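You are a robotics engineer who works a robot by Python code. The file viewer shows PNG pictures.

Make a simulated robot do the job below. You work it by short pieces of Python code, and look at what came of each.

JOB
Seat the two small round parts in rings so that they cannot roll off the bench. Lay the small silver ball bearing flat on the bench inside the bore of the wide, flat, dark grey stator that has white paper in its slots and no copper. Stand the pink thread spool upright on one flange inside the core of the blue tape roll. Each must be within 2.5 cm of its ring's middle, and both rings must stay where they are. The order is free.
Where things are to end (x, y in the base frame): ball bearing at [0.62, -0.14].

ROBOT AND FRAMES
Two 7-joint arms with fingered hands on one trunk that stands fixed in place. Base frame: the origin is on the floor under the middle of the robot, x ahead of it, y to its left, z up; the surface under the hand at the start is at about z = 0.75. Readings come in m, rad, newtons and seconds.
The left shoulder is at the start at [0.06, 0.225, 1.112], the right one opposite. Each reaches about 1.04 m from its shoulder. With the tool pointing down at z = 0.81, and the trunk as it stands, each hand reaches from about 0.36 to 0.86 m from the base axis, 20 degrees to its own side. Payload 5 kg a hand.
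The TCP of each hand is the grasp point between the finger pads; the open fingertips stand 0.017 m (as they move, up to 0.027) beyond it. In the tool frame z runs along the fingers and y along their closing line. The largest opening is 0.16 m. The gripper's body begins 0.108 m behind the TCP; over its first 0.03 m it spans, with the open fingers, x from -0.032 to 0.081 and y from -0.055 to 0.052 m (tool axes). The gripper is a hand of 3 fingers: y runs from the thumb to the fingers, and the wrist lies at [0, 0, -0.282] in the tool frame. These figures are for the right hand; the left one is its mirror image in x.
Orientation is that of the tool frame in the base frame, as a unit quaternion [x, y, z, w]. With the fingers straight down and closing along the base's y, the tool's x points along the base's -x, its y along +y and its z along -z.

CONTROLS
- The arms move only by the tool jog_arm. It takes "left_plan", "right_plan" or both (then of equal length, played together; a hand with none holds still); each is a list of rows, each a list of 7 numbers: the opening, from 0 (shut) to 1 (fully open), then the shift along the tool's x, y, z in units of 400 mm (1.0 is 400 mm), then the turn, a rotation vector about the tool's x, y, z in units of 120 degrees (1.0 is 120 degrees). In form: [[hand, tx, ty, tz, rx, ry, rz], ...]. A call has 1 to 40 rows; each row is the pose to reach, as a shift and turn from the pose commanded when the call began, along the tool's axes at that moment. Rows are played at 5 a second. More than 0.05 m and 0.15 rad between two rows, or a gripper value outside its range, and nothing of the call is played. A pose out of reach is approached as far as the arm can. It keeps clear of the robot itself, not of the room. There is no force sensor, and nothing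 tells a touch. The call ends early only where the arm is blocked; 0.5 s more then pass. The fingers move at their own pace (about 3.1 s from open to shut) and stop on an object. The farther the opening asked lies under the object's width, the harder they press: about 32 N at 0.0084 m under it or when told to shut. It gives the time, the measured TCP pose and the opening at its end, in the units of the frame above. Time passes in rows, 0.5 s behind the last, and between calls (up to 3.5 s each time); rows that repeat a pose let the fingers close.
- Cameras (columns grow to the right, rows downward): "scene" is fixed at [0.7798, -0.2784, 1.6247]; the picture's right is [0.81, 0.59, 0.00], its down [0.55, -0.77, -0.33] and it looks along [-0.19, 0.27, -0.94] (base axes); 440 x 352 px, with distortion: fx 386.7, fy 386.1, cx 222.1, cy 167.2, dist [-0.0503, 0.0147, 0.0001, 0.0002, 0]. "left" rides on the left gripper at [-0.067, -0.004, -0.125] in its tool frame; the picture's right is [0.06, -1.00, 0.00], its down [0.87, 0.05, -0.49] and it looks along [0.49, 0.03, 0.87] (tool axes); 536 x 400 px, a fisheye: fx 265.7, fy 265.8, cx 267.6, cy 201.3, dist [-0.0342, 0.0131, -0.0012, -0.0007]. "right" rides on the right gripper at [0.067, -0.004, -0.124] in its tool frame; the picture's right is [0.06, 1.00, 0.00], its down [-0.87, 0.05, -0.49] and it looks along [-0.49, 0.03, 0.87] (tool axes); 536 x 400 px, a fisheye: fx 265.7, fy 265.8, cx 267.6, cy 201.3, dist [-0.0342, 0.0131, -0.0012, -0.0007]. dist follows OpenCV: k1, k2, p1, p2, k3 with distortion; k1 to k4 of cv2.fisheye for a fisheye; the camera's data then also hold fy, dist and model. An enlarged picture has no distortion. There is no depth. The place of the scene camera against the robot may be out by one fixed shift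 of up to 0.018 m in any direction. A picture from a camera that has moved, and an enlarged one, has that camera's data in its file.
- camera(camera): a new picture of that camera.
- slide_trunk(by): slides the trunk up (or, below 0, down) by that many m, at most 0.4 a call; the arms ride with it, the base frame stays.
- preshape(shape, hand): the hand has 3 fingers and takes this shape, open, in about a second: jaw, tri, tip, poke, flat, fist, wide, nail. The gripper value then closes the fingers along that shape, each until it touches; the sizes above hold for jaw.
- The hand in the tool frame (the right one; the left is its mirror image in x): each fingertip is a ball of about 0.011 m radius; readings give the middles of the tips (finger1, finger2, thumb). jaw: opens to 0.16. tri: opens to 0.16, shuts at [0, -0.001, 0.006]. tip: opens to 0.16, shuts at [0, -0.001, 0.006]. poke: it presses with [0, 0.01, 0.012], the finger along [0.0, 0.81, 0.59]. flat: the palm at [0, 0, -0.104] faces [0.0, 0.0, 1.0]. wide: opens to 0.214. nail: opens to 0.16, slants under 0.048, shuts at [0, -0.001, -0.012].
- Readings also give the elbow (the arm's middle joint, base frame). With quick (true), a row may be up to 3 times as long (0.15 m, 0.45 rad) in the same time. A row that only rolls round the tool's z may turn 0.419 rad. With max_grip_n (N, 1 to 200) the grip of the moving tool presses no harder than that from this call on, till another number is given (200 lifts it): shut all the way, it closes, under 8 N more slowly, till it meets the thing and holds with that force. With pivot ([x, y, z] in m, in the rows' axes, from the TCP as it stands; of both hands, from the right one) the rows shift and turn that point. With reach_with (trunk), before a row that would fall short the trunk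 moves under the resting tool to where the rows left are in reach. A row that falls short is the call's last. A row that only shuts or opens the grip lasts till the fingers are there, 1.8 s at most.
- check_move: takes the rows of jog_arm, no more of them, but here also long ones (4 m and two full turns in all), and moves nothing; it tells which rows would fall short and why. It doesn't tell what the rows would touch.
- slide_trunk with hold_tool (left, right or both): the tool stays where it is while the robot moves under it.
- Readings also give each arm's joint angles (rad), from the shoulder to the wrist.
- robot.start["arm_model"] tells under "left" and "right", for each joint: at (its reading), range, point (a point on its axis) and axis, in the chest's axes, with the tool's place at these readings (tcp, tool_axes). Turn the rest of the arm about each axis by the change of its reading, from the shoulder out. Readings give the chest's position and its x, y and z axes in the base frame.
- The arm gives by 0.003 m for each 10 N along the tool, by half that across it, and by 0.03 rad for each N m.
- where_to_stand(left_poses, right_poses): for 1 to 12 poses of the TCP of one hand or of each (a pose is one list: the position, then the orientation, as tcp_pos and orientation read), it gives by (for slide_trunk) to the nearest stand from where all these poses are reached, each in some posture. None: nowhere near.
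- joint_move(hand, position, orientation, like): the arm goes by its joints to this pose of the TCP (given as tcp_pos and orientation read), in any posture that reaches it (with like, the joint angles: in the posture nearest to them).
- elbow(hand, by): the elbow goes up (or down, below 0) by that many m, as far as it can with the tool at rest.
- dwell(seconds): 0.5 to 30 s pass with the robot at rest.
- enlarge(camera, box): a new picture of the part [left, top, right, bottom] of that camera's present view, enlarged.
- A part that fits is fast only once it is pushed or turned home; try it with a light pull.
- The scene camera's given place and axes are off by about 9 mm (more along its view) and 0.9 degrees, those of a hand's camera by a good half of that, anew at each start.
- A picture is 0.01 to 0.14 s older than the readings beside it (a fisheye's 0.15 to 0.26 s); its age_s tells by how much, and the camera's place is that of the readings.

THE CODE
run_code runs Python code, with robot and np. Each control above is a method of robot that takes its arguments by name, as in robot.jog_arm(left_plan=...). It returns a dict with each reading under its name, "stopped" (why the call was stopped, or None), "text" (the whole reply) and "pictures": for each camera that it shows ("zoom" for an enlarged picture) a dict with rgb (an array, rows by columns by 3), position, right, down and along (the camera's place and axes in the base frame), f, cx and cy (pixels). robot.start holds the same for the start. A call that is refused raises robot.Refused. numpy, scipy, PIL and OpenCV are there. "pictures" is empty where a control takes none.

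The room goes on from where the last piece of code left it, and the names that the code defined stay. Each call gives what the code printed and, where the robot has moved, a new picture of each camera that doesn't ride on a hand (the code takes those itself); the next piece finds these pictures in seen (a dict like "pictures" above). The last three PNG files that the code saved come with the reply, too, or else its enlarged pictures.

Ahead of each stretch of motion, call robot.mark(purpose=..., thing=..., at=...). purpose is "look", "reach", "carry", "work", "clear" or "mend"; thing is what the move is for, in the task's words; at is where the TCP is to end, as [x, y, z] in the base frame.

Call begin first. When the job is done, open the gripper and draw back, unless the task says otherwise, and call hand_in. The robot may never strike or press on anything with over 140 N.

Request:
begin()

```text
The code runs in /workdir/runs/start0.
time_s: 0.0
left_tcp_pos: [0.5949, 0.1513, 0.9762]
left_orientation: [-0.001, 1.0, 0.0, -0.001]
left_gripper_width: 0.1599
left_shape: jaw
left_fingertips: [[-0.0148, 0.091, 0.0062], [0.0149, 0.0909, 0.0056], [0.0002, -0.0922, 0.0059]]
left_joint angles: [-0.291, 0.588, -0.101, 1.696, -0.658, 1.129, 1.686]
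left_elbow: [0.3048, 0.2686, 1.4291]
right_tcp_pos: [0.5804, -0.3377, 1.0442]
right_orientation: [0.0, 1.0, 0.0, 0.001]
right_gripper_width: 0.1601
right_shape: jaw
right_fingertips: [[0.0152, 0.0902, 0.0073], [-0.0147, 0.0902, 0.0073], [0.0007, -0.0916, 0.0043]]
right_joint angles: [0.159, 0.387, 0.126, 1.634, -0.82, 1.353, -1.806]
right_elbow: [0.2444, -0.3696, 1.4392]
trunk travel left (down, up): [-0.5, 0.09]
chest position: [-0.0007, -0.0001, 1.1121]
chest axes: [[1.0, 0.0, -0.0001], [0.0, 1.0, 0.0], [0.0001, 0.0, 1.0]]
at 0 s; pictures: scene
```

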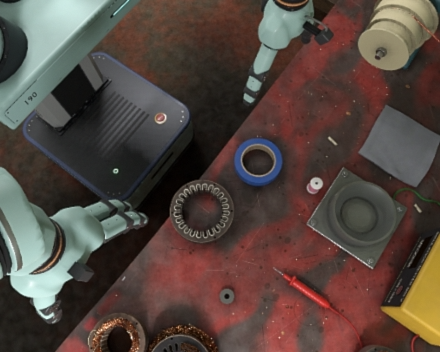

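```python
from PIL import Image
import cv2
print(robot.start.keys())
print(robot.start['arm_model'])
def save(p,name,scale=1):
    im=Image.fromarray(p['rgb'])
    if scale!=1: im=im.resize((int(im.width*scale),int(im.height*scale)),Image.LANCZOS)
    im.save(name)
S=robot.camera(camera='scene')['pictures']['scene']
print({k:v for k,v in S.items() if k!='rgb'})
L0=robot.camera(camera='left')['pictures']['left']
R0=robot.camera(camera='right')['pictures']['right']
print({k:v for k,v in L0.items() if k!='rgb'})
print({k:v for k,v in R0.items() if k!='rgb'})
save(S,'s.png',3);save(L0,'l.png',2);save(R0,'r.png',2)
```

```text
dict_keys(['stopped', 'text', 'time_s', 'left_tcp_pos', 'left_orientation', 'left_gripper_width', 'left_shape', 'left_fingertips', 'left_joint angles', 'left_elbow', 'right_tcp_pos', 'right_orientation', 'right_gripper_width', 'right_shape', 'right_fingertips', 'right_joint angles', 'right_elbow', 'trunk travel left (down, up)', 'chest position', 'chest axes', 'pictures', 'arm_model'])
{'left': {'at': [-0.29095, 0.58783, -0.10088, 1.69576, -0.65834, 1.12836, 1.68616], 'range': [[-2.25147, 2.25147], [-1.46608, 2.05949], [-2.56563, 2.56563], [0.03491, 2.56563], [-2.86234, 2.86234], [-2.86234, 2.86234], [-3.00197, 3.00197]], 'point': [[0.0599, 0.1663, -0.1603], [0.0599, 0.2249, 0.0001], [0.1239, 0.2413, 0.1009], [0.3052, 0.267, 0.3177], [0.4145, 0.2326, 0.2832], [0.5945, 0.1519, 0.1462], [0.5946, 0.1519, 0.0762]], 'axis': [[-0.0001, 0.3429, 0.9394], [0.2868, 0.8999, -0.3285], [-0.5312, -0.136, -0.8363], [0.2052, 0.937, -0.2827], [-0.7494, 0.3361, 0.5704], [0.0991, 0.8602, 0.5002], [-0.001, 0.0001, 1.0]], 'slides': [False, False, False, False, False, False, False], 'tcp': [0.5948, 0.1519, -0.1356], 'tool_axes': [[-1.0, -0.0001, -0.001], [-0.0001, 1.0, -0.0001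], [0.001, -0.0001, -1.0]]}, 'right': {'at': [0.15917, 0.38676, 0.12654, 1.63415, -0.8203, 1.35333, -1.80711], 'range': [[-2.25147, 2.25147], [-1.46608, 2.05949], [-2.56563, 2.56563], [0.03491, 2.56563], [-2.86234, 2.86234], [-2.86234, 2.86234], [-3.00197, 3.00197]], 'point': [[0.0599, -0.1662, -0.1603], [0.0599, -0.2248, 0.0001], [0.1048, -0.2698, 0.1025], [0.2455, -0.3706, 0.3274], [0.3642, -0.37, 0.3129], [0.5809, -0.3383, 0.214], [0.5809, -0.3382, 0.144]], 'axis': [[0.0001, 0.3429, -0.9394], [0.1584, 0.9275, 0.3386], [0.3723, -0.3737, 0.8496], [0.0418, 0.9212, 0.3869], [0.9017, 0.132, -0.4117], [0.2032, 0.8419, -0.5], [0.0003, 0.0001, -1.0]], 'slides': [False, False, False, False, False, False, False], 'tcp': [0.5809, -0.3382, -0.0677], 'tool_axes': [[-1.0, 0.0004, -0.0003], [0.0004, 1.0, 0.0001], [0.0003, 0.0001, -1.0]]}}
{'position': array([ 0.7798, -0.2784,  1.6247]), 'right': array([0.8099, 0.5865, 0.    ]), 'down': array([ 0.5542, -0.7653, -0.3274]), 'along': array([-0.192 ,  0.2651, -0.9449]), 'f': 386.7, 'cx': 222.1, 'cy': 167.2, 'fy': 386.1, 'dist': array([-0.0503,  0.0147,  0.0001,  0.0002,  0.    ]), 'model': 'radial', 'age_s': 0.059}
{'position': array([0.6608, 0.1474, 1.1013]), 'right': array([-6.120e-02, -9.982e-01, -4.000e-04]), 'down': array([-0.8703,  0.0532,  0.4896]), 'along': array([-0.4886,  0.0304, -0.8719]), 'f': 265.7, 'cx': 267.6, 'cy': 201.3, 'fy': 265.8, 'dist': array([-0.0342,  0.0131, -0.0012, -0.0007]), 'model': 'fisheye', 'age_s': 0.186}
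{'position': array([ 0.5135, -0.3424,  1.1685]), 'right': array([-6.28e-02,  9.98e-01,  1.00e-04]), 'down': array([0.8685, 0.0546, 0.4927]), 'along': array([ 0.4917,  0.031 , -0.8702]), 'f': 265.7, 'cx': 267.6, 'cy': 201.3, 'fy': 265.8, 'dist': array([-0.0342,  0.0131, -0.0012, -0.0007]), 'model': 'fisheye', 'age_s': 0.228}
at 0 s; pictures: s.png, l.png, r.png
```

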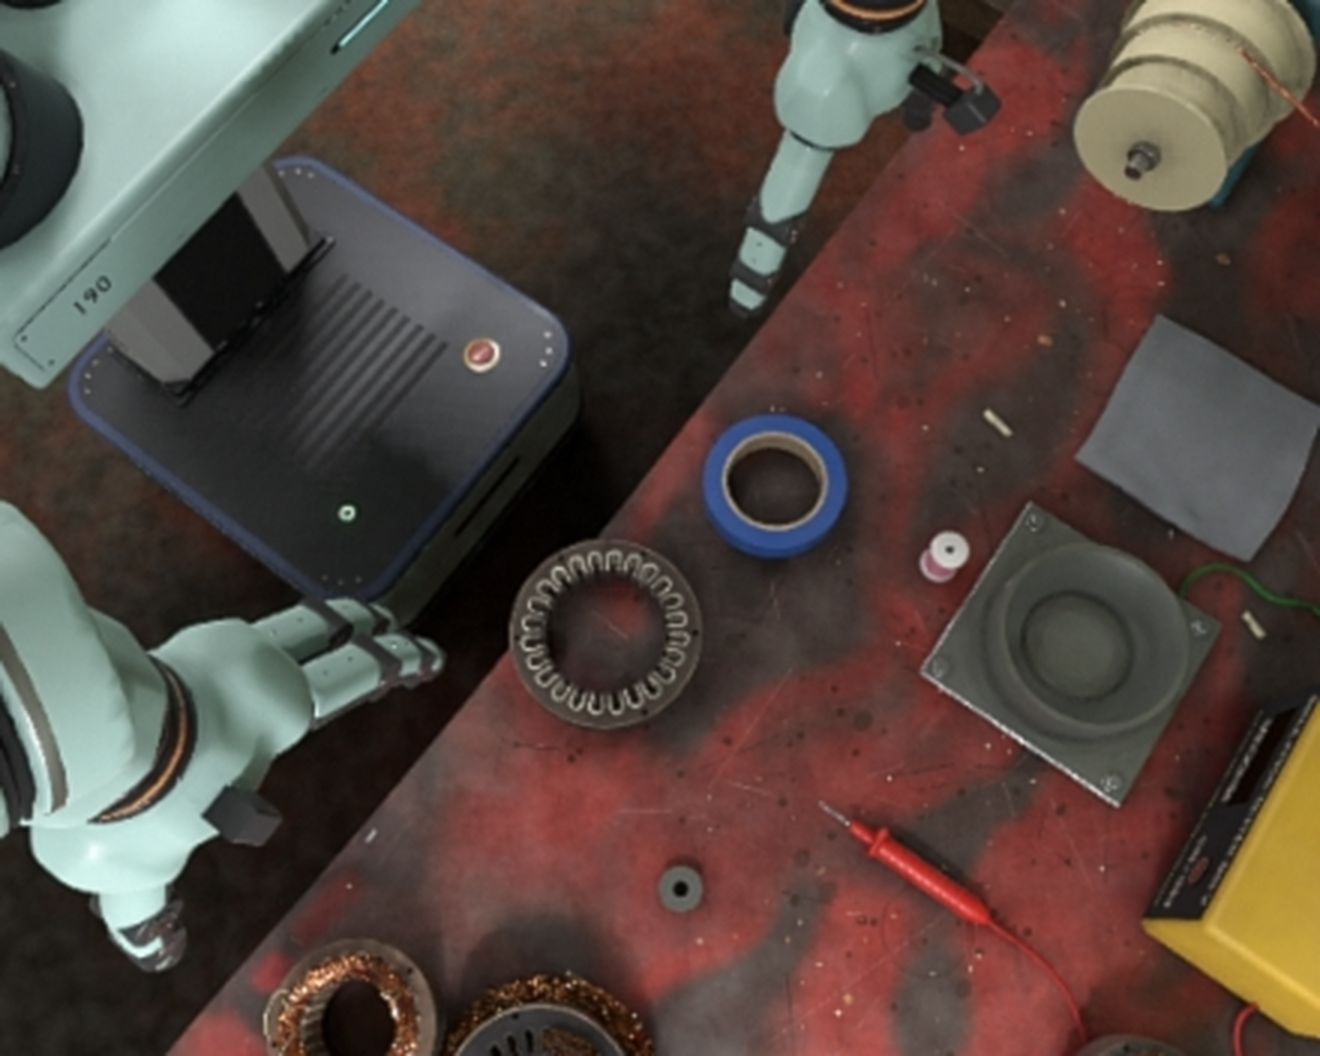

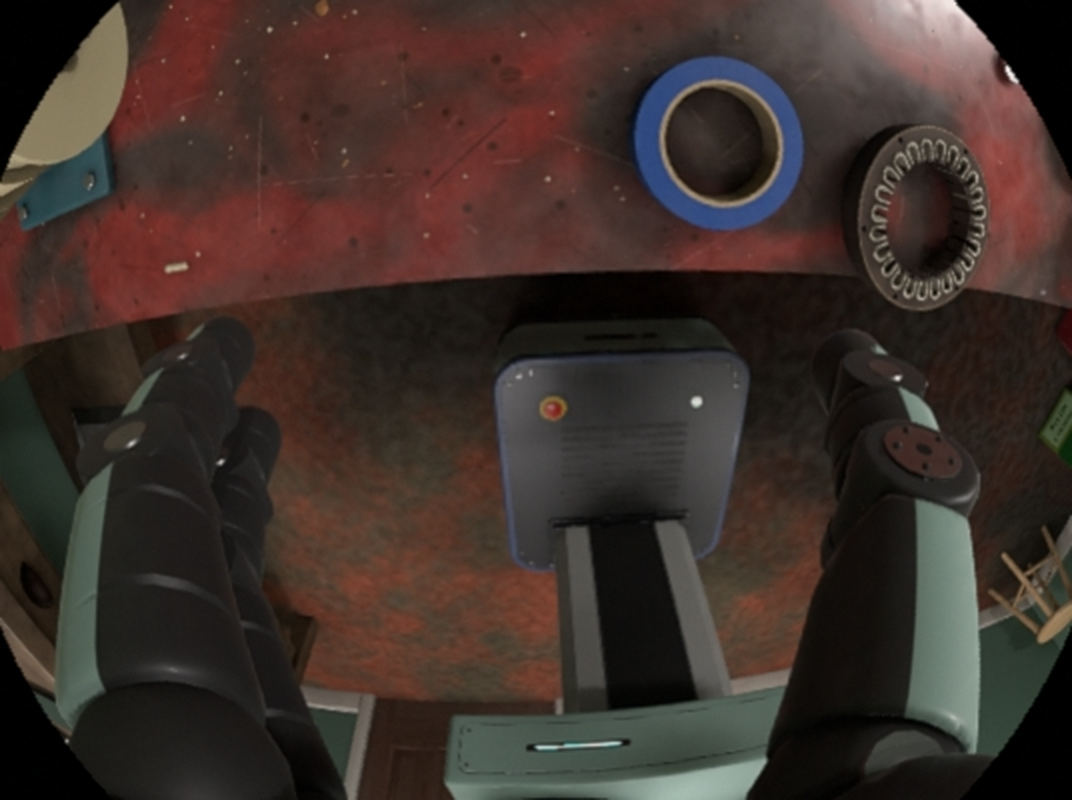

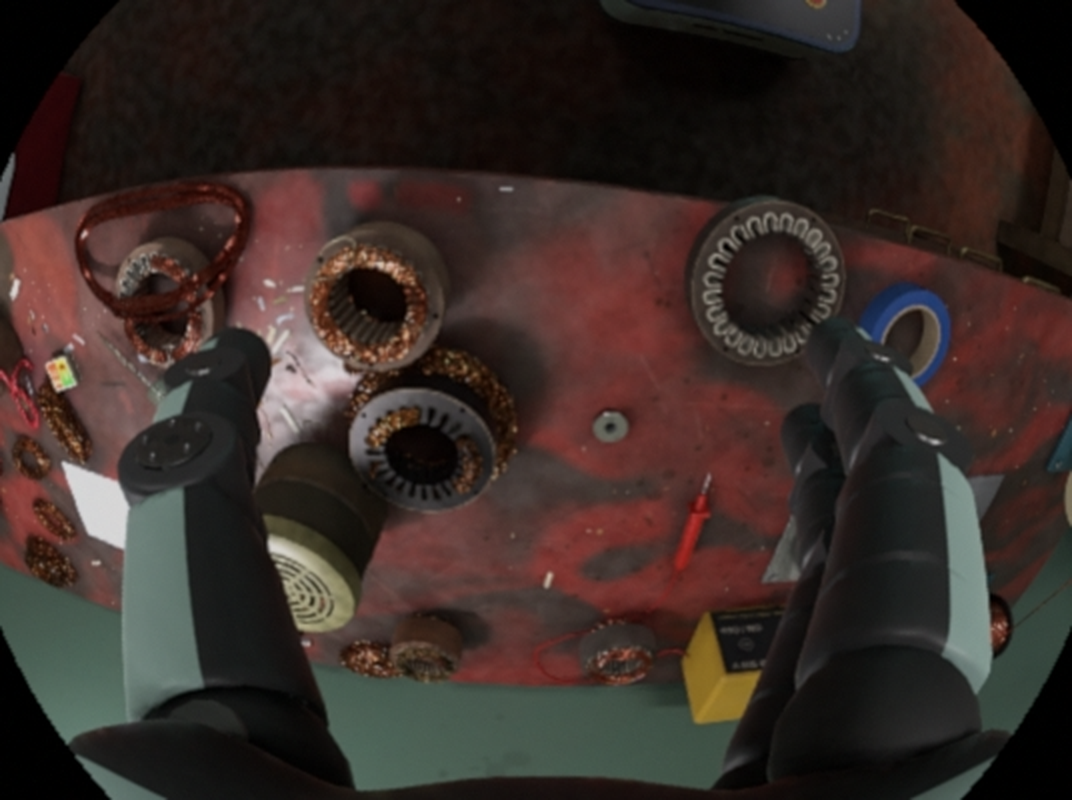

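```python
def zoom(cam,box,name):
    p=robot.enlarge(camera=cam,box=box)['pictures']['zoom']
    save(p,name)
    print(name,p['rgb'].shape,{k:v for k,v in p.items() if k!='rgb'})
    return p
Zb=zoom('scene',[200,270,254,324],'zb.png')
Zs=zoom('scene',[288,158,342,212],'zs.png')
Zr=zoom('scene',[160,125,300,255],'zr.png')
```

```text
zb.png (351, 440, 3) {'position': array([ 0.7798, -0.2784,  1.6247]), 'right': array([0.8099, 0.5865, 0.    ]), 'down': array([ 0.5542, -0.7653, -0.3274]), 'along': array([-0.192 ,  0.2651, -0.9449]), 'f': 2465.5, 'cx': 188.4, 'cy': -658.7, 'age_s': 0.059}
zs.png (351, 440, 3) {'position': array([ 0.7798, -0.2784,  1.6247]), 'right': array([0.8099, 0.5865, 0.    ]), 'down': array([ 0.5542, -0.7653, -0.3274]), 'along': array([-0.192 ,  0.2651, -0.9449]), 'f': 2493.3, 'cx': -381.4, 'cy': 59.6, 'age_s': 0.059}
zr.png (351, 440, 3) {'position': array([ 0.7798, -0.2784,  1.6247]), 'right': array([0.8099, 0.5865, 0.    ]), 'down': array([ 0.5542, -0.7653, -0.3274]), 'along': array([-0.192 ,  0.2651, -0.9449]), 'f': 1037.6, 'cx': 198.6, 'cy': 113.6, 'age_s': 0.059}
at 0 s; pictures: zb.png, zs.png, zr.png
```

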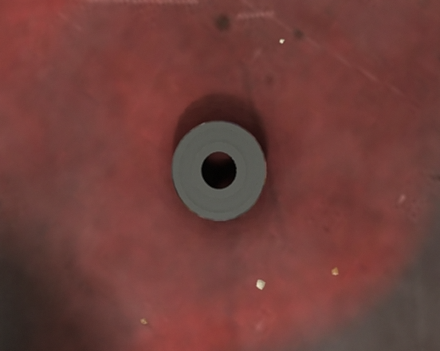

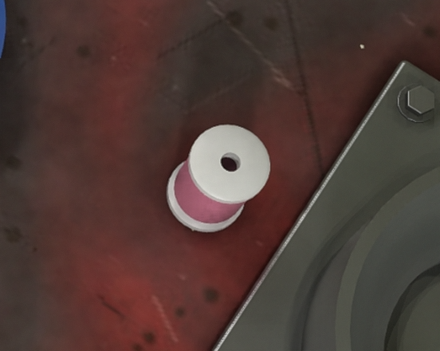

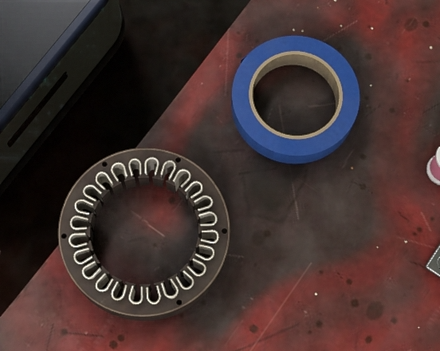

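```python
Rb=zoom('right',[280,188,330,238],'rb.png')
Rs=zoom('right',[335,90,485,200],'rs.png')
Lt=zoom('left',[305,15,505,165],'lt.png')
```

```text
rb.png (536, 536, 3) {'position': array([ 0.5135, -0.3424,  1.1685]), 'right': array([-6.28e-02,  9.98e-01,  1.00e-04]), 'down': array([0.8685, 0.0546, 0.4927]), 'along': array([ 0.4917,  0.031 , -0.8702]), 'f': 1999.5, 'cx': -20.2, 'cy': 177.1, 'age_s': 0.228}
rs.png (536, 536, 3) {'position': array([ 0.5135, -0.3424,  1.1685]), 'right': array([-6.28e-02,  9.98e-01,  1.00e-04]), 'down': array([0.8685, 0.0546, 0.4927]), 'along': array([ 0.4917,  0.031 , -0.8702]), 'f': 560.4, 'cx': -145.9, 'cy': 443.7, 'age_s': 0.228}
lt.png (536, 536, 3) {'position': array([0.6608, 0.1474, 1.1013]), 'right': array([-6.120e-02, -9.982e-01, -4.000e-04]), 'down': array([-0.8703,  0.0532,  0.4896]), 'along': array([-0.4886,  0.0304, -0.8719]), 'f': 267.2, 'cx': -37.3, 'cy': 572.9, 'age_s': 0.186}
at 0 s; pictures: rb.png, rs.png, lt.png
```

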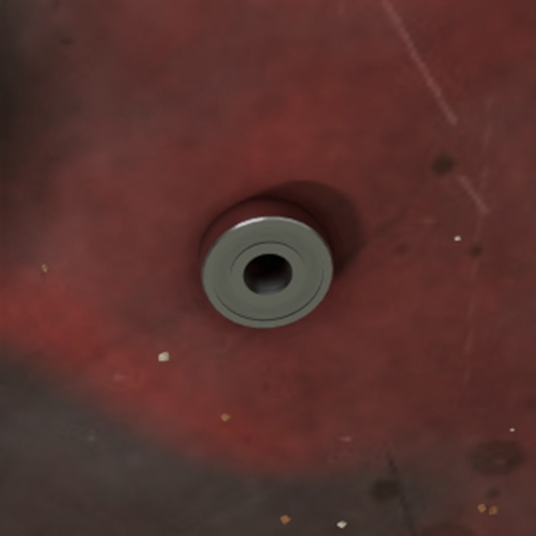

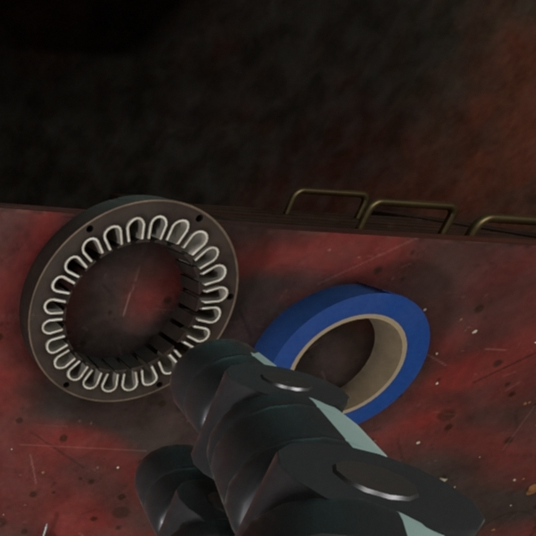

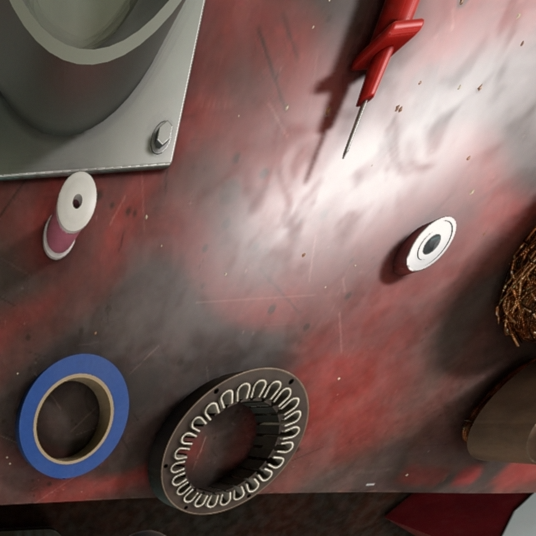

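```python
def ray(p,u,v):
    m=p.get('model')
    fx=p['f'];fy=p.get('fy',fx)
    K=np.array([[fx,0,p['cx']],[0,fy,p['cy']],[0,0,1.]])
    pt=np.array([[[u,v]]],float)
    if m=='fisheye':
        x,y=cv2.fisheye.undistortPoints(pt,K,np.array(p['dist']))[0,0]
    elif m=='radial':
        x,y=cv2.undistortPoints(pt,K,np.array(p['dist']))[0,0]
    else:
        x,y=(u-p['cx'])/fx,(v-p['cy'])/fy
    d=x*np.array(p['right'])+y*np.array(p['down'])+np.array(p['along'])
    return np.array(p['position']),d/np.linalg.norm(d)
def onz(p,u,v,z):
    o,d=ray(p,u,v); return o+d*(z-o[2])/d[2]
def proj(p,X):
    X=np.atleast_2d(X)-np.array(p['position'])
    c=np.stack([X@p['right'],X@p['down'],X@p['along']],1)
    m=p.get('model');fx=p['f'];fy=p.get('fy',fx)
    K=np.array([[fx,0,p['cx']],[0,fy,p['cy']],[0,0,1.]])
    if m=='fisheye':
        return cv2.fisheye.projectPoints(c[None],np.zeros(3),np.zeros(3),K,np.array(p['dist']))[0][0]
    if m=='radial':
        return cv2.projectPoints(c,np.zeros(3),np.zeros(3),K,np.array(p['dist']))[0][:,0]
    return np.stack([c[:,0]/c[:,2]*fx+p['cx'],c[:,1]/c[:,2]*fy+p['cy']],1)
def tri(obs):
    A=np.zeros((3,3));b=np.zeros(3);rs=[]
    for p,u,v in obs:
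        o,d=ray(p,u,v);M=np.eye(3)-np.outer(d,d);A+=M;b+=M@o;rs.append((o,M))
    X=np.linalg.solve(A,b)
    return X.round(4),[round(float(np.linalg.norm(M@(X-o))),4) for o,M in rs]
print('bearing R-L',tri([(Rb,267.5,273),(Lt,432,244)]))
print('bearing R-S',tri([(Rb,267.5,273),(Zb,219,170.5)]))
print('bearing all',tri([(Rb,267.5,273),(Zb,219,170.5),(Lt,432,244)]))
print('spool top',tri([(Zs,230,162),(Lt,77,201)]))
print('speck',tri([(Rb,164,357),(Zb,261,285)]))
print('speck',tri([(Rb,457.5,238.5),(Zb,282,41)]))
for z in (0.75,0.76,0.77,0.78,0.79):
    print(z,'bear',onz(Rb,267.5,273,z).round(4),onz(Zb,219,170.5,z).round(4),onz(Lt,432,244,z).round(4),'spool',onz(Zs,230,162,z).round(4),onz(Lt,77,201,z).round(4))
```

```text
bearing R-L (array([ 0.7664, -0.2581,  0.7651]), [0.0026, 0.0026])
bearing R-S (array([ 0.7814, -0.2592,  0.7392]), [0.007, 0.007])
bearing all (array([ 0.7742, -0.2625,  0.7587]), [0.0087, 0.0099, 0.0051])
spool top (array([0.8044, 0.0519, 0.784 ]), [0.0014, 0.0014])
speck (array([ 0.8149, -0.2808,  0.7297]), [0.0066, 0.0066])
speck (array([ 0.7734, -0.211 ,  0.7315]), [0.0076, 0.0076])
0.75 bear [ 0.7727 -0.2548  0.75  ] [ 0.7835 -0.266   0.75  ] [ 0.774  -0.2784  0.75  ] spool [0.8066 0.0661 0.75  ] [0.8183 0.041  0.75  ]
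0.76 bear [ 0.7665 -0.2569  0.76  ] [ 0.7834 -0.2661  0.76  ] [ 0.7707 -0.2663  0.76  ] spool [0.8063 0.0622 0.76  ] [0.8138 0.044  0.76  ]
0.77 bear [ 0.7603 -0.259   0.77  ] [ 0.7834 -0.2663  0.77  ] [ 0.7675 -0.2542  0.77  ] spool [0.806  0.0583 0.77  ] [0.8093 0.047  0.77  ]
0.78 bear [ 0.7541 -0.2611  0.78  ] [ 0.7834 -0.2664  0.78  ] [ 0.7643 -0.2421  0.78  ] spool [0.8057 0.0543 0.78  ] [0.8049 0.0501 0.78  ]
0.79 bear [ 0.7479 -0.2632  0.79  ] [ 0.7833 -0.2665  0.79  ] [ 0.7611 -0.23    0.79  ] spool [0.8054 0.0504 0.79  ] [0.8004 0.0531 0.79  ]
at 0 s; pictures: none, as the robot has not moved
```

```python
Lt2=zoom('left',[312,22,408,122],'lt2.png')
Lst=zoom('left',[412,55,505,160],'lst.png')
Rst=zoom('right',[340,92,430,188],'rst.png')
```

```text
lt2.png (536, 536, 3) {'position': array([0.6608, 0.1474, 1.1013]), 'right': array([-6.120e-02, -9.982e-01, -4.000e-04]), 'down': array([-0.8703,  0.0532,  0.4896]), 'along': array([-0.4886,  0.0304, -0.8719]), 'f': 852.4, 'cx': -120.6, 'cy': 801.4, 'age_s': 0.186}
lst.png (536, 536, 3) {'position': array([0.6608, 0.1474, 1.1013]), 'right': array([-6.120e-02, -9.982e-01, -4.000e-04]), 'down': array([-0.8703,  0.0532,  0.4896]), 'along': array([-0.4886,  0.0304, -0.8719]), 'f': 556.9, 'cx': -344.0, 'cy': 588.0, 'age_s': 0.186}
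rst.png (536, 536, 3) {'position': array([ 0.5135, -0.3424,  1.1685]), 'right': array([-6.28e-02,  9.98e-01,  1.00e-04]), 'down': array([0.8685, 0.0546, 0.4927]), 'along': array([ 0.4917,  0.031 , -0.8702]), 'f': 1094.9, 'cx': -307.4, 'cy': 579.7, 'age_s': 0.228}
at 0 s; pictures: lt2.png, lst.png, rst.png
```

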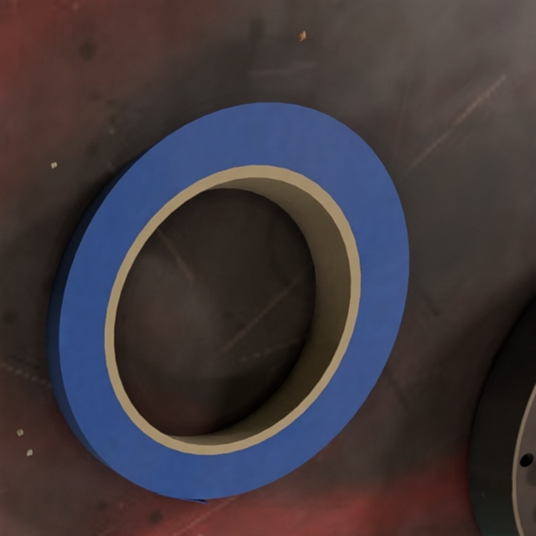

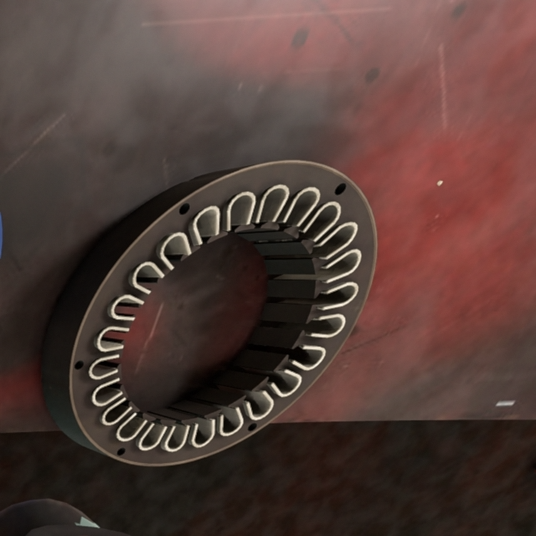

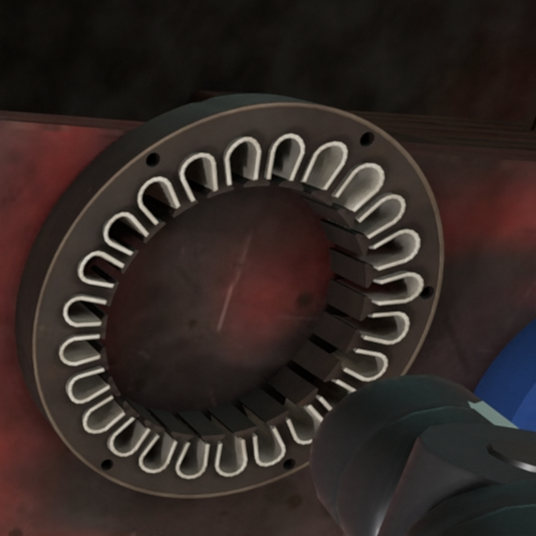

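```python
Zst=zoom('scene',[160,174,246,248],'zst.png')
Zt=zoom('scene',[222,130,296,192],'zt.png')
Lsp=zoom('left',[290,0,380,40],'lsp.png')
save(Zst,'zst.png',2);save(Zt,'zt.png',2)
```

```text
zst.png (351, 440, 3) {'position': array([ 0.7798, -0.2784,  1.6247]), 'right': array([0.8099, 0.5865, 0.    ]), 'down': array([ 0.5542, -0.7653, -0.3274]), 'along': array([-0.192 ,  0.2651, -0.9449]), 'f': 1823.1, 'cx': 310.4, 'cy': -32.2, 'age_s': 0.059}
zt.png (351, 440, 3) {'position': array([ 0.7798, -0.2784,  1.6247]), 'right': array([0.8099, 0.5865, 0.    ]), 'down': array([ 0.5542, -0.7653, -0.3274]), 'along': array([-0.192 ,  0.2651, -0.9449]), 'f': 2178.6, 'cx': 11.6, 'cy': 210.4, 'age_s': 0.059}
lsp.png (536, 536, 3) {'position': array([0.6608, 0.1474, 1.1013]), 'right': array([-6.120e-02, -9.982e-01, -4.000e-04]), 'down': array([-0.8703,  0.0532,  0.4896]), 'along': array([-0.4886,  0.0304, -0.8719]), 'f': 1077.3, 'cx': -106.0, 'cy': 1223.0, 'age_s': 0.186}
at 0 s; pictures: lsp.png, zst.png, zt.png
```

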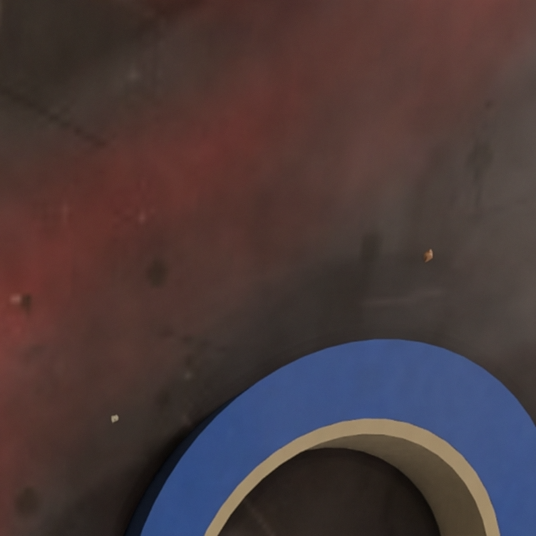

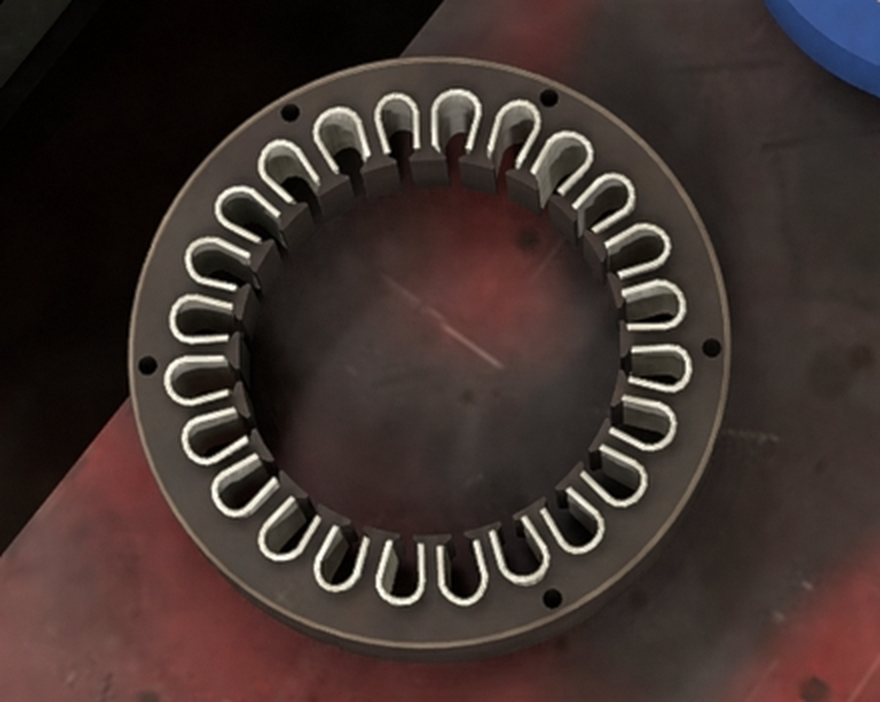

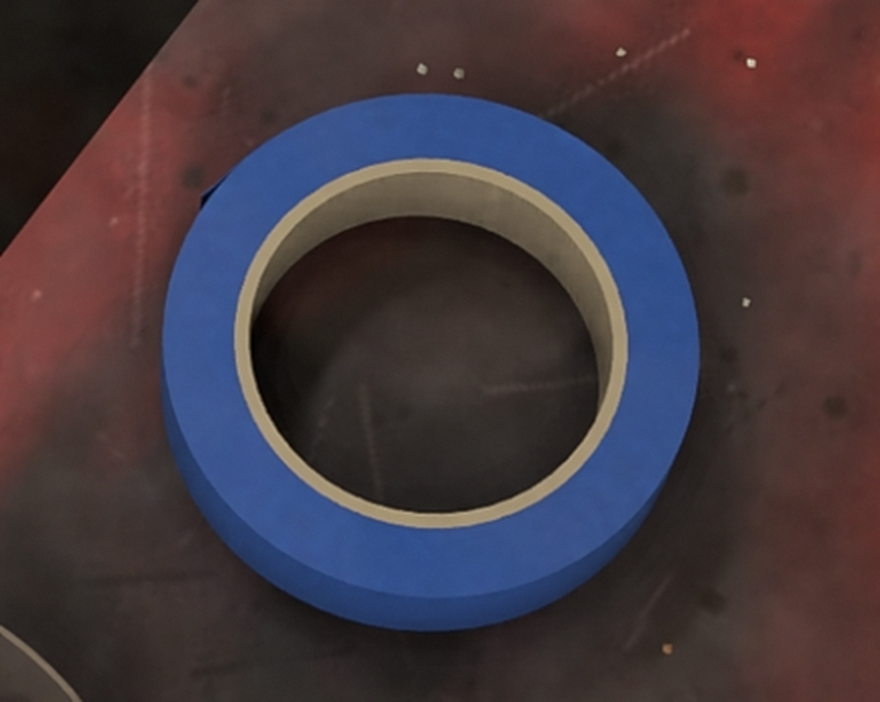

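```python
from scipy.optimize import least_squares
from scipy.spatial.transform import Rotation as Rot
# obs: name -> list of (camname,pic,u,v)
OBS={
'hA':[('s',Zst,145,56),('l',Lst,121,452),('r',Rst,367,138)],
'hB':[('s',Zst,274.3,49),('l',Lst,79,365),('r',Rst,427,292)],
'hC':[('s',Zst,355.8,173.8),('l',Lst,184,209),('r',Rst,289,464)],
'hD':[('s',Zst,276,299),('l',Lst,341,189),('r',Rst,107,464)],
'hE':[('s',Zst,73.5,182.5),('l',Lst,252,427),('r',Rst,152,160)],
'bear':[('s',Zb,219,170.5),('l',Lt,432,244),('r',Rb,267.5,273)],
'spool':[('s',Zs,230,162),('l',Lt,77,201)],
't1':[('s',Zb,261,285),('r',Rb,164,357)],
't2':[('s',Zb,282,41),('r',Rb,457.5,238.5)],
't3':[('s',Zb,335,271.5),('r',Rb,225.5,417.5)],
't4':[('s',Zb,144,321.5),('r',Rb,44,268)],
't5':[('s',Zt,333.5,324.5),('l',Lt2,303,36)],
't6':[('s',Zt,373,150.7),('l',Lt2,54,165)],
't7':[('s',Zt,211,34.5),('l',Lt2,29.5,452.5)],
't8':[('s',Zt,229.5,36.5),('l',Lt2,20,432.5)],
't9':[('s',Zst,250.5,183),('l',Lst,161,303),('r',Rst,221,329)],
}
def corr(p,c,cam):
    # c: 3 shift + 3 rotvec in the camera's own axes
    B=np.stack([p['right'],p['down'],p['along']],1)
    U,_,Vt=np.linalg.svd(B);B=U@Vt
    B2=B@Rot.from_rotvec(c[3:]).as_matrix()
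    q=dict(p);q['position']=np.array(p['position'])+B@c[:3]
    q['right'],q['down'],q['along']=B2[:,0],B2[:,1],B2[:,2]
    return q
def bundle(OBS,extra=None,verbose=True):
    names=list(OBS)
    X0=np.array([tri([(p,u,v) for _,p,u,v in OBS[n]])[0] for n in names])
    def unpack(x):
        return {'s':x[0:6],'l':x[6:12],'r':x[12:18]},x[18],x[19],dict(zip(names,x[20:].reshape(-1,3)))
    def res(x):
        C,zt,zh,P=unpack(x);r=[]
        for n in names:
            for cam,p,u,v in OBS[n]:
                q=corr(p,C[cam],cam)
                sig=1.0
                r+=list((proj(q,P[n])[0]-[u,v])/sig)
            if n[0]=='t': r.append((P[n][2]-zt-0.0005)/0.0007)
            if n[0]=='h': r.append((P[n][2]-zh)/0.0005)
        r+=list(C['s'][:3]/0.010)+list(C['s'][3:]/0.009)
        for k in 'lr': r+=list(C[k][:3]/0.003)+list(C[k][3:]/0.0055)
        r.append((zt-0.75)/0.01)
        if extra: r+=extra(C,zt,zh,P)
        return np.array(r)
    s=least_squares(res,np.r_[np.zeros(18),0.75,0.78,X0.ravel()],x_scale=0.01)
    C,zt,zh,P=unpack(s.x)
    if verbose:
        print('cost',s.cost,'n',len(s.fun),'max',np.abs(s.fun).max(),'zt',zt,'zh',zh)
        for k in C: print(k,C[k].round(4))
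        for n in P: print(n,P[n].round(4))
        cov=np.linalg.inv(s.jac.T@s.jac); print('sd zt',np.sqrt(cov[18,18]),'sd pts',np.sqrt(np.diag(cov))[20:].reshape(-1,3).mean(0))
    return C,zt,zh,P
C,zt,zh,P=bundle(OBS)
print('stator centre',(P['hB']+P['hC']+P['hA']+P['hD']).round(4)*0, (P['hA']+P['hD'])/2,(P['hC']+P['hE'])/2)
```

```text
cost 8.755439192948316 n 111 max 1.1984115131864428 zt 0.7531579641886593 zh 0.781007112553149
s [-0.0033 -0.0115 -0.0029  0.0032 -0.0028  0.0067]
l [ 0.0002 -0.0006  0.0028 -0.0049  0.0064 -0.0061]
r [-0.0005  0.0023 -0.0009 -0.003  -0.0056  0.0065]
hA [ 0.5556 -0.1165  0.781 ]
hB [ 0.6047 -0.077   0.7811]
hC [ 0.6727 -0.1045  0.7811]
hD [ 0.6766 -0.1746  0.7811]
hE [ 0.5662 -0.1859  0.7808]
bear [ 0.77   -0.2601  0.7627]
spool [0.794  0.0561 0.7969]
t1 [ 0.8022 -0.2812  0.7536]
t2 [ 0.7632 -0.2131  0.7536]
t3 [ 0.8199 -0.2635  0.7538]
t4 [ 0.7772 -0.3132  0.7536]
t5 [0.7283 0.0121 0.7537]
t6 [0.7001 0.0873 0.7539]
t7 [0.6126 0.0923 0.7537]
t8 [0.6198 0.0961 0.7538]
t9 [ 0.6298 -0.1322  0.7532]
sd zt 0.003949690506154177 sd pts [0.00268392 0.00259772 0.00388243]
stator centre [ 0. -0.  0.] [ 0.61611357 -0.14552917  0.78104522] [ 0.61941288 -0.14520315  0.78092791]
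at 0 s; pictures: none, as the robot has not moved
```

```python
def cfit(pts):
    pts=np.array(pts)[:,:2]
    A=np.c_[2*pts,np.ones(len(pts))];s=np.linalg.lstsq(A,(pts**2).sum(1),rcond=None)[0]
    r=np.sqrt(s[2]+s[0]**2+s[1]**2)
    return s[:2].round(4),round(2*r,4),round(float(np.std(np.linalg.norm(pts-s[:2],axis=1))),5)
def circ(p,cam,px,z,sc=1):
    q=corr(p,C[cam],cam) if cam else p
    return cfit([onz(q,u/sc,v/sc,z) for u,v in px])
print('holes',cfit([P[k] for k in P if k[0]=='h']))
print('stator outer',circ(Zst,'s',[(129,355),(440,57),(731,350),(430,647)],zh,2))
print('stator bore',circ(Zst,'s',[(243,355),(430,161),(622,350),(432,535)],zh,2))
for z in (0.772,0.776,0.778,0.78,0.784):
    print(z,'tape in S',circ(Zt,'s',[(250,340),(430,172),(613,345),(432,513)],z,2),'L',circ(Lt2,'l',[(114,335),(255,177),(350,275),(200,445)],z))
    print(z,'tape out S',circ(Zt,'s',[(162,345),(430,94),(699,350),(432,597)],z,2),'L',circ(Lt2,'l',[(59,345),(272,102),(409,255),(200,499)],z))
print('tape inner bottom S',circ(Zt,'s',[(420,216),(300,262),(540,262),(597,385)],zt,2))
print('tape inner bottom L',circ(Lt2,'l',[(240,189),(315,280),(280,385),(200,436)],zt))
print('spool top',circ(Zs,'s',[(189,165),(229,125),(270,163),(231,202)],P['spool'][2]))
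for z in (zt,zt+.002,zt+0.004): print('spool bottom',circ(Zs,'s',[(167,194),(180,221),(206,232),(232,221)],z))
print('bearing top',circ(Zb,'s',[(172.5,171),(219,121),(266.5,171),(219,220.5)],P['bear'][2]),circ(Rb,'r',[(202,275),(266,218),(333,270),(268,327)],P['bear'][2]))
print('bearing bottom',onz(corr(Rb,C['r'],'r'),262,196,zt),onz(corr(Rb,C['r'],'r'),264,218,P['bear'][2]))
q=corr(S,C['s'],'s')
for n,(u,v) in dict(pl1=(1031,503),pl2=(921,672),pl3=(1118,805),pl4=(1220,625),probe=(821,802),edge1=(700,405),edge2=(400,790)).items():
    print(n,onz(q,u/3,v/3,zt+(0.005 if n[:2]=='pl' else 0)).round(3))
```

```text
holes (array([ 0.6175, -0.1428]), np.float64(0.1342), 8e-05)
stator outer (array([ 0.6177, -0.1427]), np.float64(0.143), 4e-05)
stator bore (array([ 0.6183, -0.1425]), np.float64(0.0904), 0.00013)
0.772 tape in S (array([0.6523, 0.0343]), np.float64(0.0763), 5e-05) L (array([0.6529, 0.0295]), np.float64(0.0774), 0.00012)
0.772 tape out S (array([0.6521, 0.0341]), np.float64(0.1128), 1e-05) L (array([0.6529, 0.0295]), np.float64(0.1142), 6e-05)
0.776 tape in S (array([0.6528, 0.0328]), np.float64(0.076), 5e-05) L (array([0.653 , 0.0309]), np.float64(0.0765), 0.00011)
0.776 tape out S (array([0.6526, 0.0327]), np.float64(0.1122), 1e-05) L (array([0.653 , 0.0309]), np.float64(0.1128), 6e-05)
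0.778 tape in S (array([0.6531, 0.0321]), np.float64(0.0758), 5e-05) L (array([0.653 , 0.0316]), np.float64(0.076), 0.00011)
0.778 tape out S (array([0.6529, 0.0319]), np.float64(0.112), 1e-05) L (array([0.653 , 0.0316]), np.float64(0.1121), 6e-05)
0.78 tape in S (array([0.6534, 0.0314]), np.float64(0.0756), 5e-05) L (array([0.6531, 0.0324]), np.float64(0.0755), 0.00011)
0.78 tape out S (array([0.6532, 0.0312]), np.float64(0.1117), 1e-05) L (array([0.6531, 0.0324]), np.float64(0.1114), 6e-05)
0.784 tape in S (array([0.6539, 0.03  ]), np.float64(0.0753), 5e-05) L (array([0.6531, 0.0338]), np.float64(0.0746), 0.00011)
0.784 tape out S (array([0.6538, 0.0298]), np.float64(0.1112), 1e-05) L (array([0.6532, 0.0338]), np.float64(0.11), 6e-05)
tape inner bottom S (array([0.653, 0.033]), np.float64(0.0741), 5e-05)
tape inner bottom L (array([0.653 , 0.0323]), np.float64(0.0764), 0.00015)
spool top (array([0.7939, 0.0555]), np.float64(0.0282), 5e-05)
spool bottom (array([0.794 , 0.0564]), np.float64(0.0268), 9e-05)
spool bottom (array([0.794 , 0.0556]), np.float64(0.0267), 9e-05)
spool bottom (array([0.7939, 0.0549]), np.float64(0.0267), 9e-05)
bearing top (array([ 0.7701, -0.26  ]), np.float64(0.0314), 3e-05) (array([ 0.7701, -0.26  ]), np.float64(0.0314), 7e-05)
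bearing bottom [ 0.75413705 -0.2621786   0.75315796] [ 0.75463507 -0.26280445  0.76273606]
pl1 [0.828 0.142 0.758]
pl2 [ 0.828 -0.026  0.758]
pl3 [ 0.999 -0.026  0.758]
pl4 [0.998 0.14  0.758]
probe [ 0.819 -0.15   0.753]
edge1 [0.562 0.06  0.753]
edge2 [ 0.56  -0.324  0.753]
at 0 s; pictures: none, as the robot has not moved
```

```python
F1=zoom('scene',[60,180,160,260],'f1.png');save(F1,'f1.png',2)
F2=zoom('scene',[220,10,330,110],'f2.png');save(F2,'f2.png',2)
N1=zoom('right',[140,100,340,300],'n1.png');save(N1,'n1.png',1.5)
```

```text
f1.png (351, 440, 3) {'position': array([ 0.7798, -0.2784,  1.6247]), 'right': array([0.8099, 0.5865, 0.    ]), 'down': array([ 0.5542, -0.7653, -0.3274]), 'along': array([-0.192 ,  0.2651, -0.9449]), 'f': 1670.2, 'cx': 708.3, 'cy': -55.5, 'age_s': 0.059}
f2.png (351, 440, 3) {'position': array([ 0.7798, -0.2784,  1.6247]), 'right': array([0.8099, 0.5865, 0.    ]), 'down': array([ 0.5542, -0.7653, -0.3274]), 'along': array([-0.192 ,  0.2651, -0.9449]), 'f': 1329.9, 'cx': 35.8, 'cy': 547.9, 'age_s': 0.059}
n1.png (536, 536, 3) {'position': array([ 0.5135, -0.3424,  1.1685]), 'right': array([-6.28e-02,  9.98e-01,  1.00e-04]), 'down': array([0.8685, 0.0546, 0.4927]), 'along': array([ 0.4917,  0.031 , -0.8702]), 'f': 612.7, 'cx': 348.2, 'cy': 271.8, 'age_s': 0.228}
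at 0 s; pictures: f1.png, f2.png, n1.png
```

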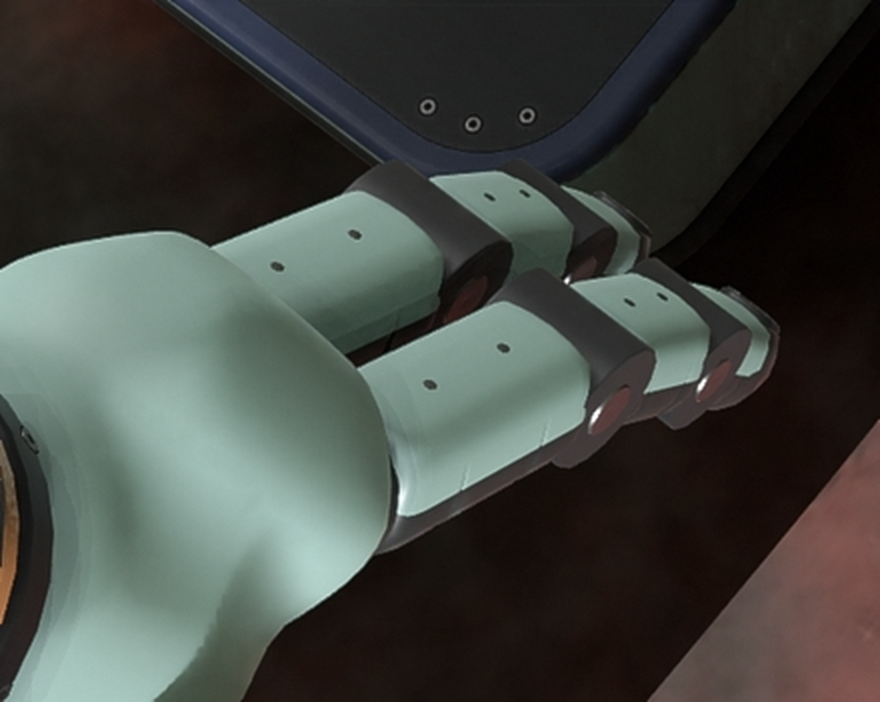

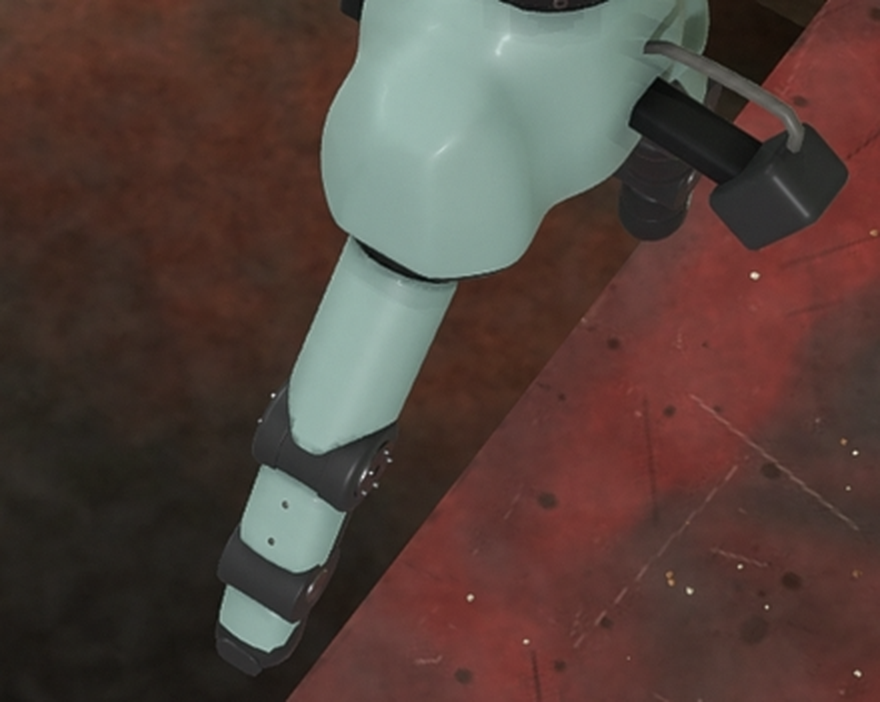

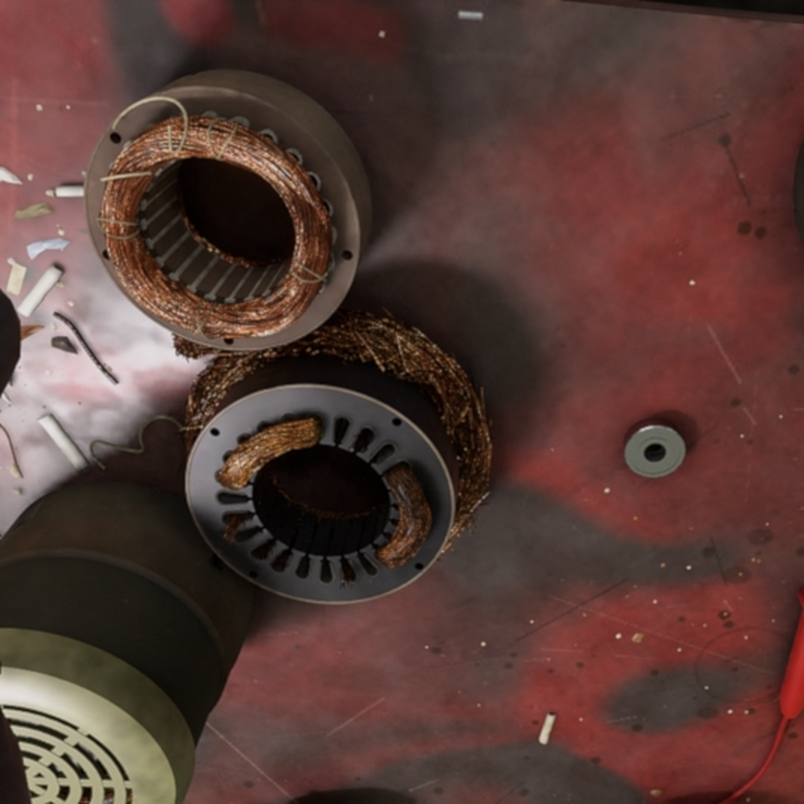

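```python
from scipy.interpolate import CubicSpline, PchipInterpolator
st=robot.start
CMD={h:[np.array(st[h+'_tcp_pos'],float),Rot.from_quat(st[h+'_orientation']),1.0] for h in ('left','right')}
DOWN=Rot.from_quat([0,1,0,0])
def yawed(deg): return Rot.from_euler('z',deg,degrees=True)*DOWN
def to_rows(h,poses):
    p0,R0_,_=CMD[h];rows=[]
    for p,R,g in poses:
        t=R0_.inv().apply(np.array(p)-p0)/0.4
        r=(R0_.inv()*R).as_rotvec()/np.radians(120)
        rows.append([float(np.clip(g,0,1))]+[float(a) for a in t]+[float(a) for a in r])
    return rows
def ease(n):
    t=np.arange(1,n+1)/n
    return t*t*(3-2*t)
def bez(ctrl,s):
    pts=[np.array(c,float) for c in ctrl]
    while len(pts)>1: pts=[(1-s)*a+s*b for a,b in zip(pts[:-1],pts[1:])]
    return pts[0]
def path(h,ctrl,n,R=None,g=None,gn=None,start=None):
    p0,R0_,g0=start if start is not None else CMD[h]
    R=R0_ if R is None else R; g=g0 if g is None else g; gn=gn or n
    ss=np.linspace(0,1,200);cur=np.array([bez([p0]+list(ctrl),s) for s in ss])
    L=np.r_[0,np.cumsum(np.linalg.norm(np.diff(cur,axis=0),axis=1))]
    rv=(R0_.inv()*R).as_rotvec();out=[]
    for i,e in enumerate(ease(n)):
        p=np.array([np.interp(e*L[-1],L,cur[:,k]) for k in range(3)]) if L[-1]>1e-9 else np.array(p0)
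        out.append((p,R0_*Rot.from_rotvec(rv*e),g0+(g-g0)*min(1,(i+1)/gn)))
    return out
def show(r,h):
    print('t',r['time_s'],'stopped',r['stopped'])
    for k in ('tcp_pos','orientation','gripper_width','fingertips','joint angles'): print(' ',h,k,r[h+'_'+k])
    print('  chest',r['chest position'],'cmd',CMD[h][0].round(4))
def play(plans,**kw):
    global LAST
    args={h+'_plan':to_rows(h,p) for h,p in plans.items()}
    r=robot.jog_arm(**args,**kw);LAST=r
    for h,p in plans.items():
        CMD[h]=[np.array(p[-1][0],float),p[-1][1],p[-1][2]];show(r,h)
    if r['stopped']: print(r['text'])
    return r
def check(h,poses):
    print(robot.check_move(**{h+'_plan':to_rows(h,poses)})['text'])
check('right',[([.77,-.26,.84],DOWN,.3),([.77,-.26,.775],DOWN,.3),([.77,-.26,.84],DOWN,.3),([.618,-.143,.84],DOWN,.3),([.618,-.143,.775],DOWN,.3),([.618,-.143,.87],DOWN,.3),([.6,-.3,.98],DOWN,.3)])
check('left',[([.794,.056,.86],DOWN,.3),([.794,.056,.79],DOWN,.3),([.794,.056,.85],DOWN,.3),([.653,.032,.85],DOWN,.3),([.653,.032,.79],DOWN,.3),([.653,.032,.9],DOWN,.3)])
qs=corr(S,C['s'],'s');qn=corr(N1,C['r'],'r');ql=corr(Lt,C['l'],'l')
print('dark stator hole',tri([(qs,541/3,1005/3),(qn,300/1.5,384/1.5)]))
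for z in (.80,.82,.84,.86): print(z,cfit([onz(qn,u/1.5,v/1.5,z) for u,v in [(186,480),(310,384),(456,500),(330,603)]]),cfit([onz(qs,u/3,v/3,z) for u,v in [(460,1050),(490,1020),(541,1005),(590,1020),(620,1050)]]))
print('wire edge',onz(qn,492/1.5,450/1.5,.76))
for z in (.78,.80,.82,.84): print('cup',z,cfit([onz(qs,u/3,v/3,z) for u,v in [(1003,630),(1095,543),(1190,630),(1100,722)]]),cfit([onz(ql,u,v,z) for u,v in [(10,15),(40,50),(85,64),(140,44),(178,5)]]))
```

```text
every row is in reach
right fingertips at the last pose, as now bent (base frame): [[0.586, -0.211, 0.973], [0.616, -0.211, 0.973], [0.601, -0.393, 0.975]]
every row is in reach
left fingertips at the last pose, as now bent (base frame): [[0.668, 0.123, 0.894], [0.638, 0.123, 0.894], [0.653, -0.06, 0.895]]
dark stator hole (array([ 0.7307, -0.4069,  0.7863]), [0.0304, 0.0304])
0.8 (array([ 0.7845, -0.4275]), np.float64(0.1317), 0.00019) (array([ 0.7749, -0.4271]), np.float64(0.1278), 0.00013)
0.82 (array([ 0.7699, -0.4229]), np.float64(0.1246), 0.00018) (array([ 0.7748, -0.4233]), np.float64(0.1248), 0.00013)
0.84 (array([ 0.7554, -0.4183]), np.float64(0.1174), 0.00017) (array([ 0.7747, -0.4196]), np.float64(0.1217), 0.00012)
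0.86 (array([ 0.7408, -0.4138]), np.float64(0.1103), 0.00016) (array([ 0.7747, -0.4159]), np.float64(0.1186), 0.00012)
wire edge [ 0.77531478 -0.34526741  0.76      ]
cup 0.78 (array([0.9179, 0.0722]), np.float64(0.1402), 0.001) (array([0.9413, 0.0518]), np.float64(0.1632), 0.00021)
cup 0.8 (array([0.9144, 0.0641]), np.float64(0.1369), 0.00097) (array([0.9236, 0.0578]), np.float64(0.153), 0.0002)
cup 0.82 (array([0.911, 0.056]), np.float64(0.1336), 0.00095) (array([0.9059, 0.0638]), np.float64(0.1427), 0.00018)
cup 0.84 (array([0.9075, 0.0479]), np.float64(0.1303), 0.00093) (array([0.8883, 0.0698]), np.float64(0.1325), 0.00017)
at 0 s; pictures: scene
```

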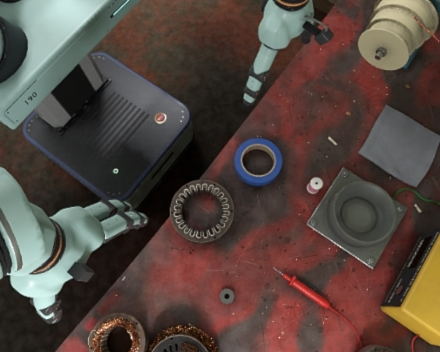

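```python
robot.mark(purpose='reach',thing='ball bearing',at=[0.770,-0.261,0.777])
pl=path('right',[[0.77,-0.261,0.95],[0.770,-0.261,0.82]],13,R=DOWN,g=0.29,gn=10)
r=play({'right':pl})
R1=robot.camera(camera='right')['pictures']['right'];save(R1,'r.png',2)
print({k:v for k,v in R1.items() if k!='rgb'})
```

```text
t 3.1 stopped None
  right tcp_pos [0.771, -0.2623, 0.8186]
  right orientation [0.0, 1.0, 0.0, 0.001]
  right gripper_width 0.0454
  right fingertips [[0.0153, 0.0325, 0.006], [-0.0141, 0.0327, 0.0058], [-0.0002, -0.034, 0.0045]]
  right joint angles [0.094, 1.136, 0.094, 0.923, -0.855, 1.312, -1.768]
  chest [-0.0007, -0.0002, 1.1121] cmd [ 0.77  -0.261  0.82 ]
{'position': array([ 0.7029, -0.2681,  0.9441]), 'right': array([-5.920e-02,  9.983e-01, -1.000e-04]), 'down': array([0.8695, 0.0516, 0.4912]), 'along': array([ 0.4903,  0.029 , -0.8711]), 'f': 265.7, 'cx': 267.6, 'cy': 201.3, 'fy': 265.8, 'dist': array([-0.0342,  0.0131, -0.0012, -0.0007]), 'model': 'fisheye', 'age_s': 0.242}
at 3 s; pictures: scene, r.png
```

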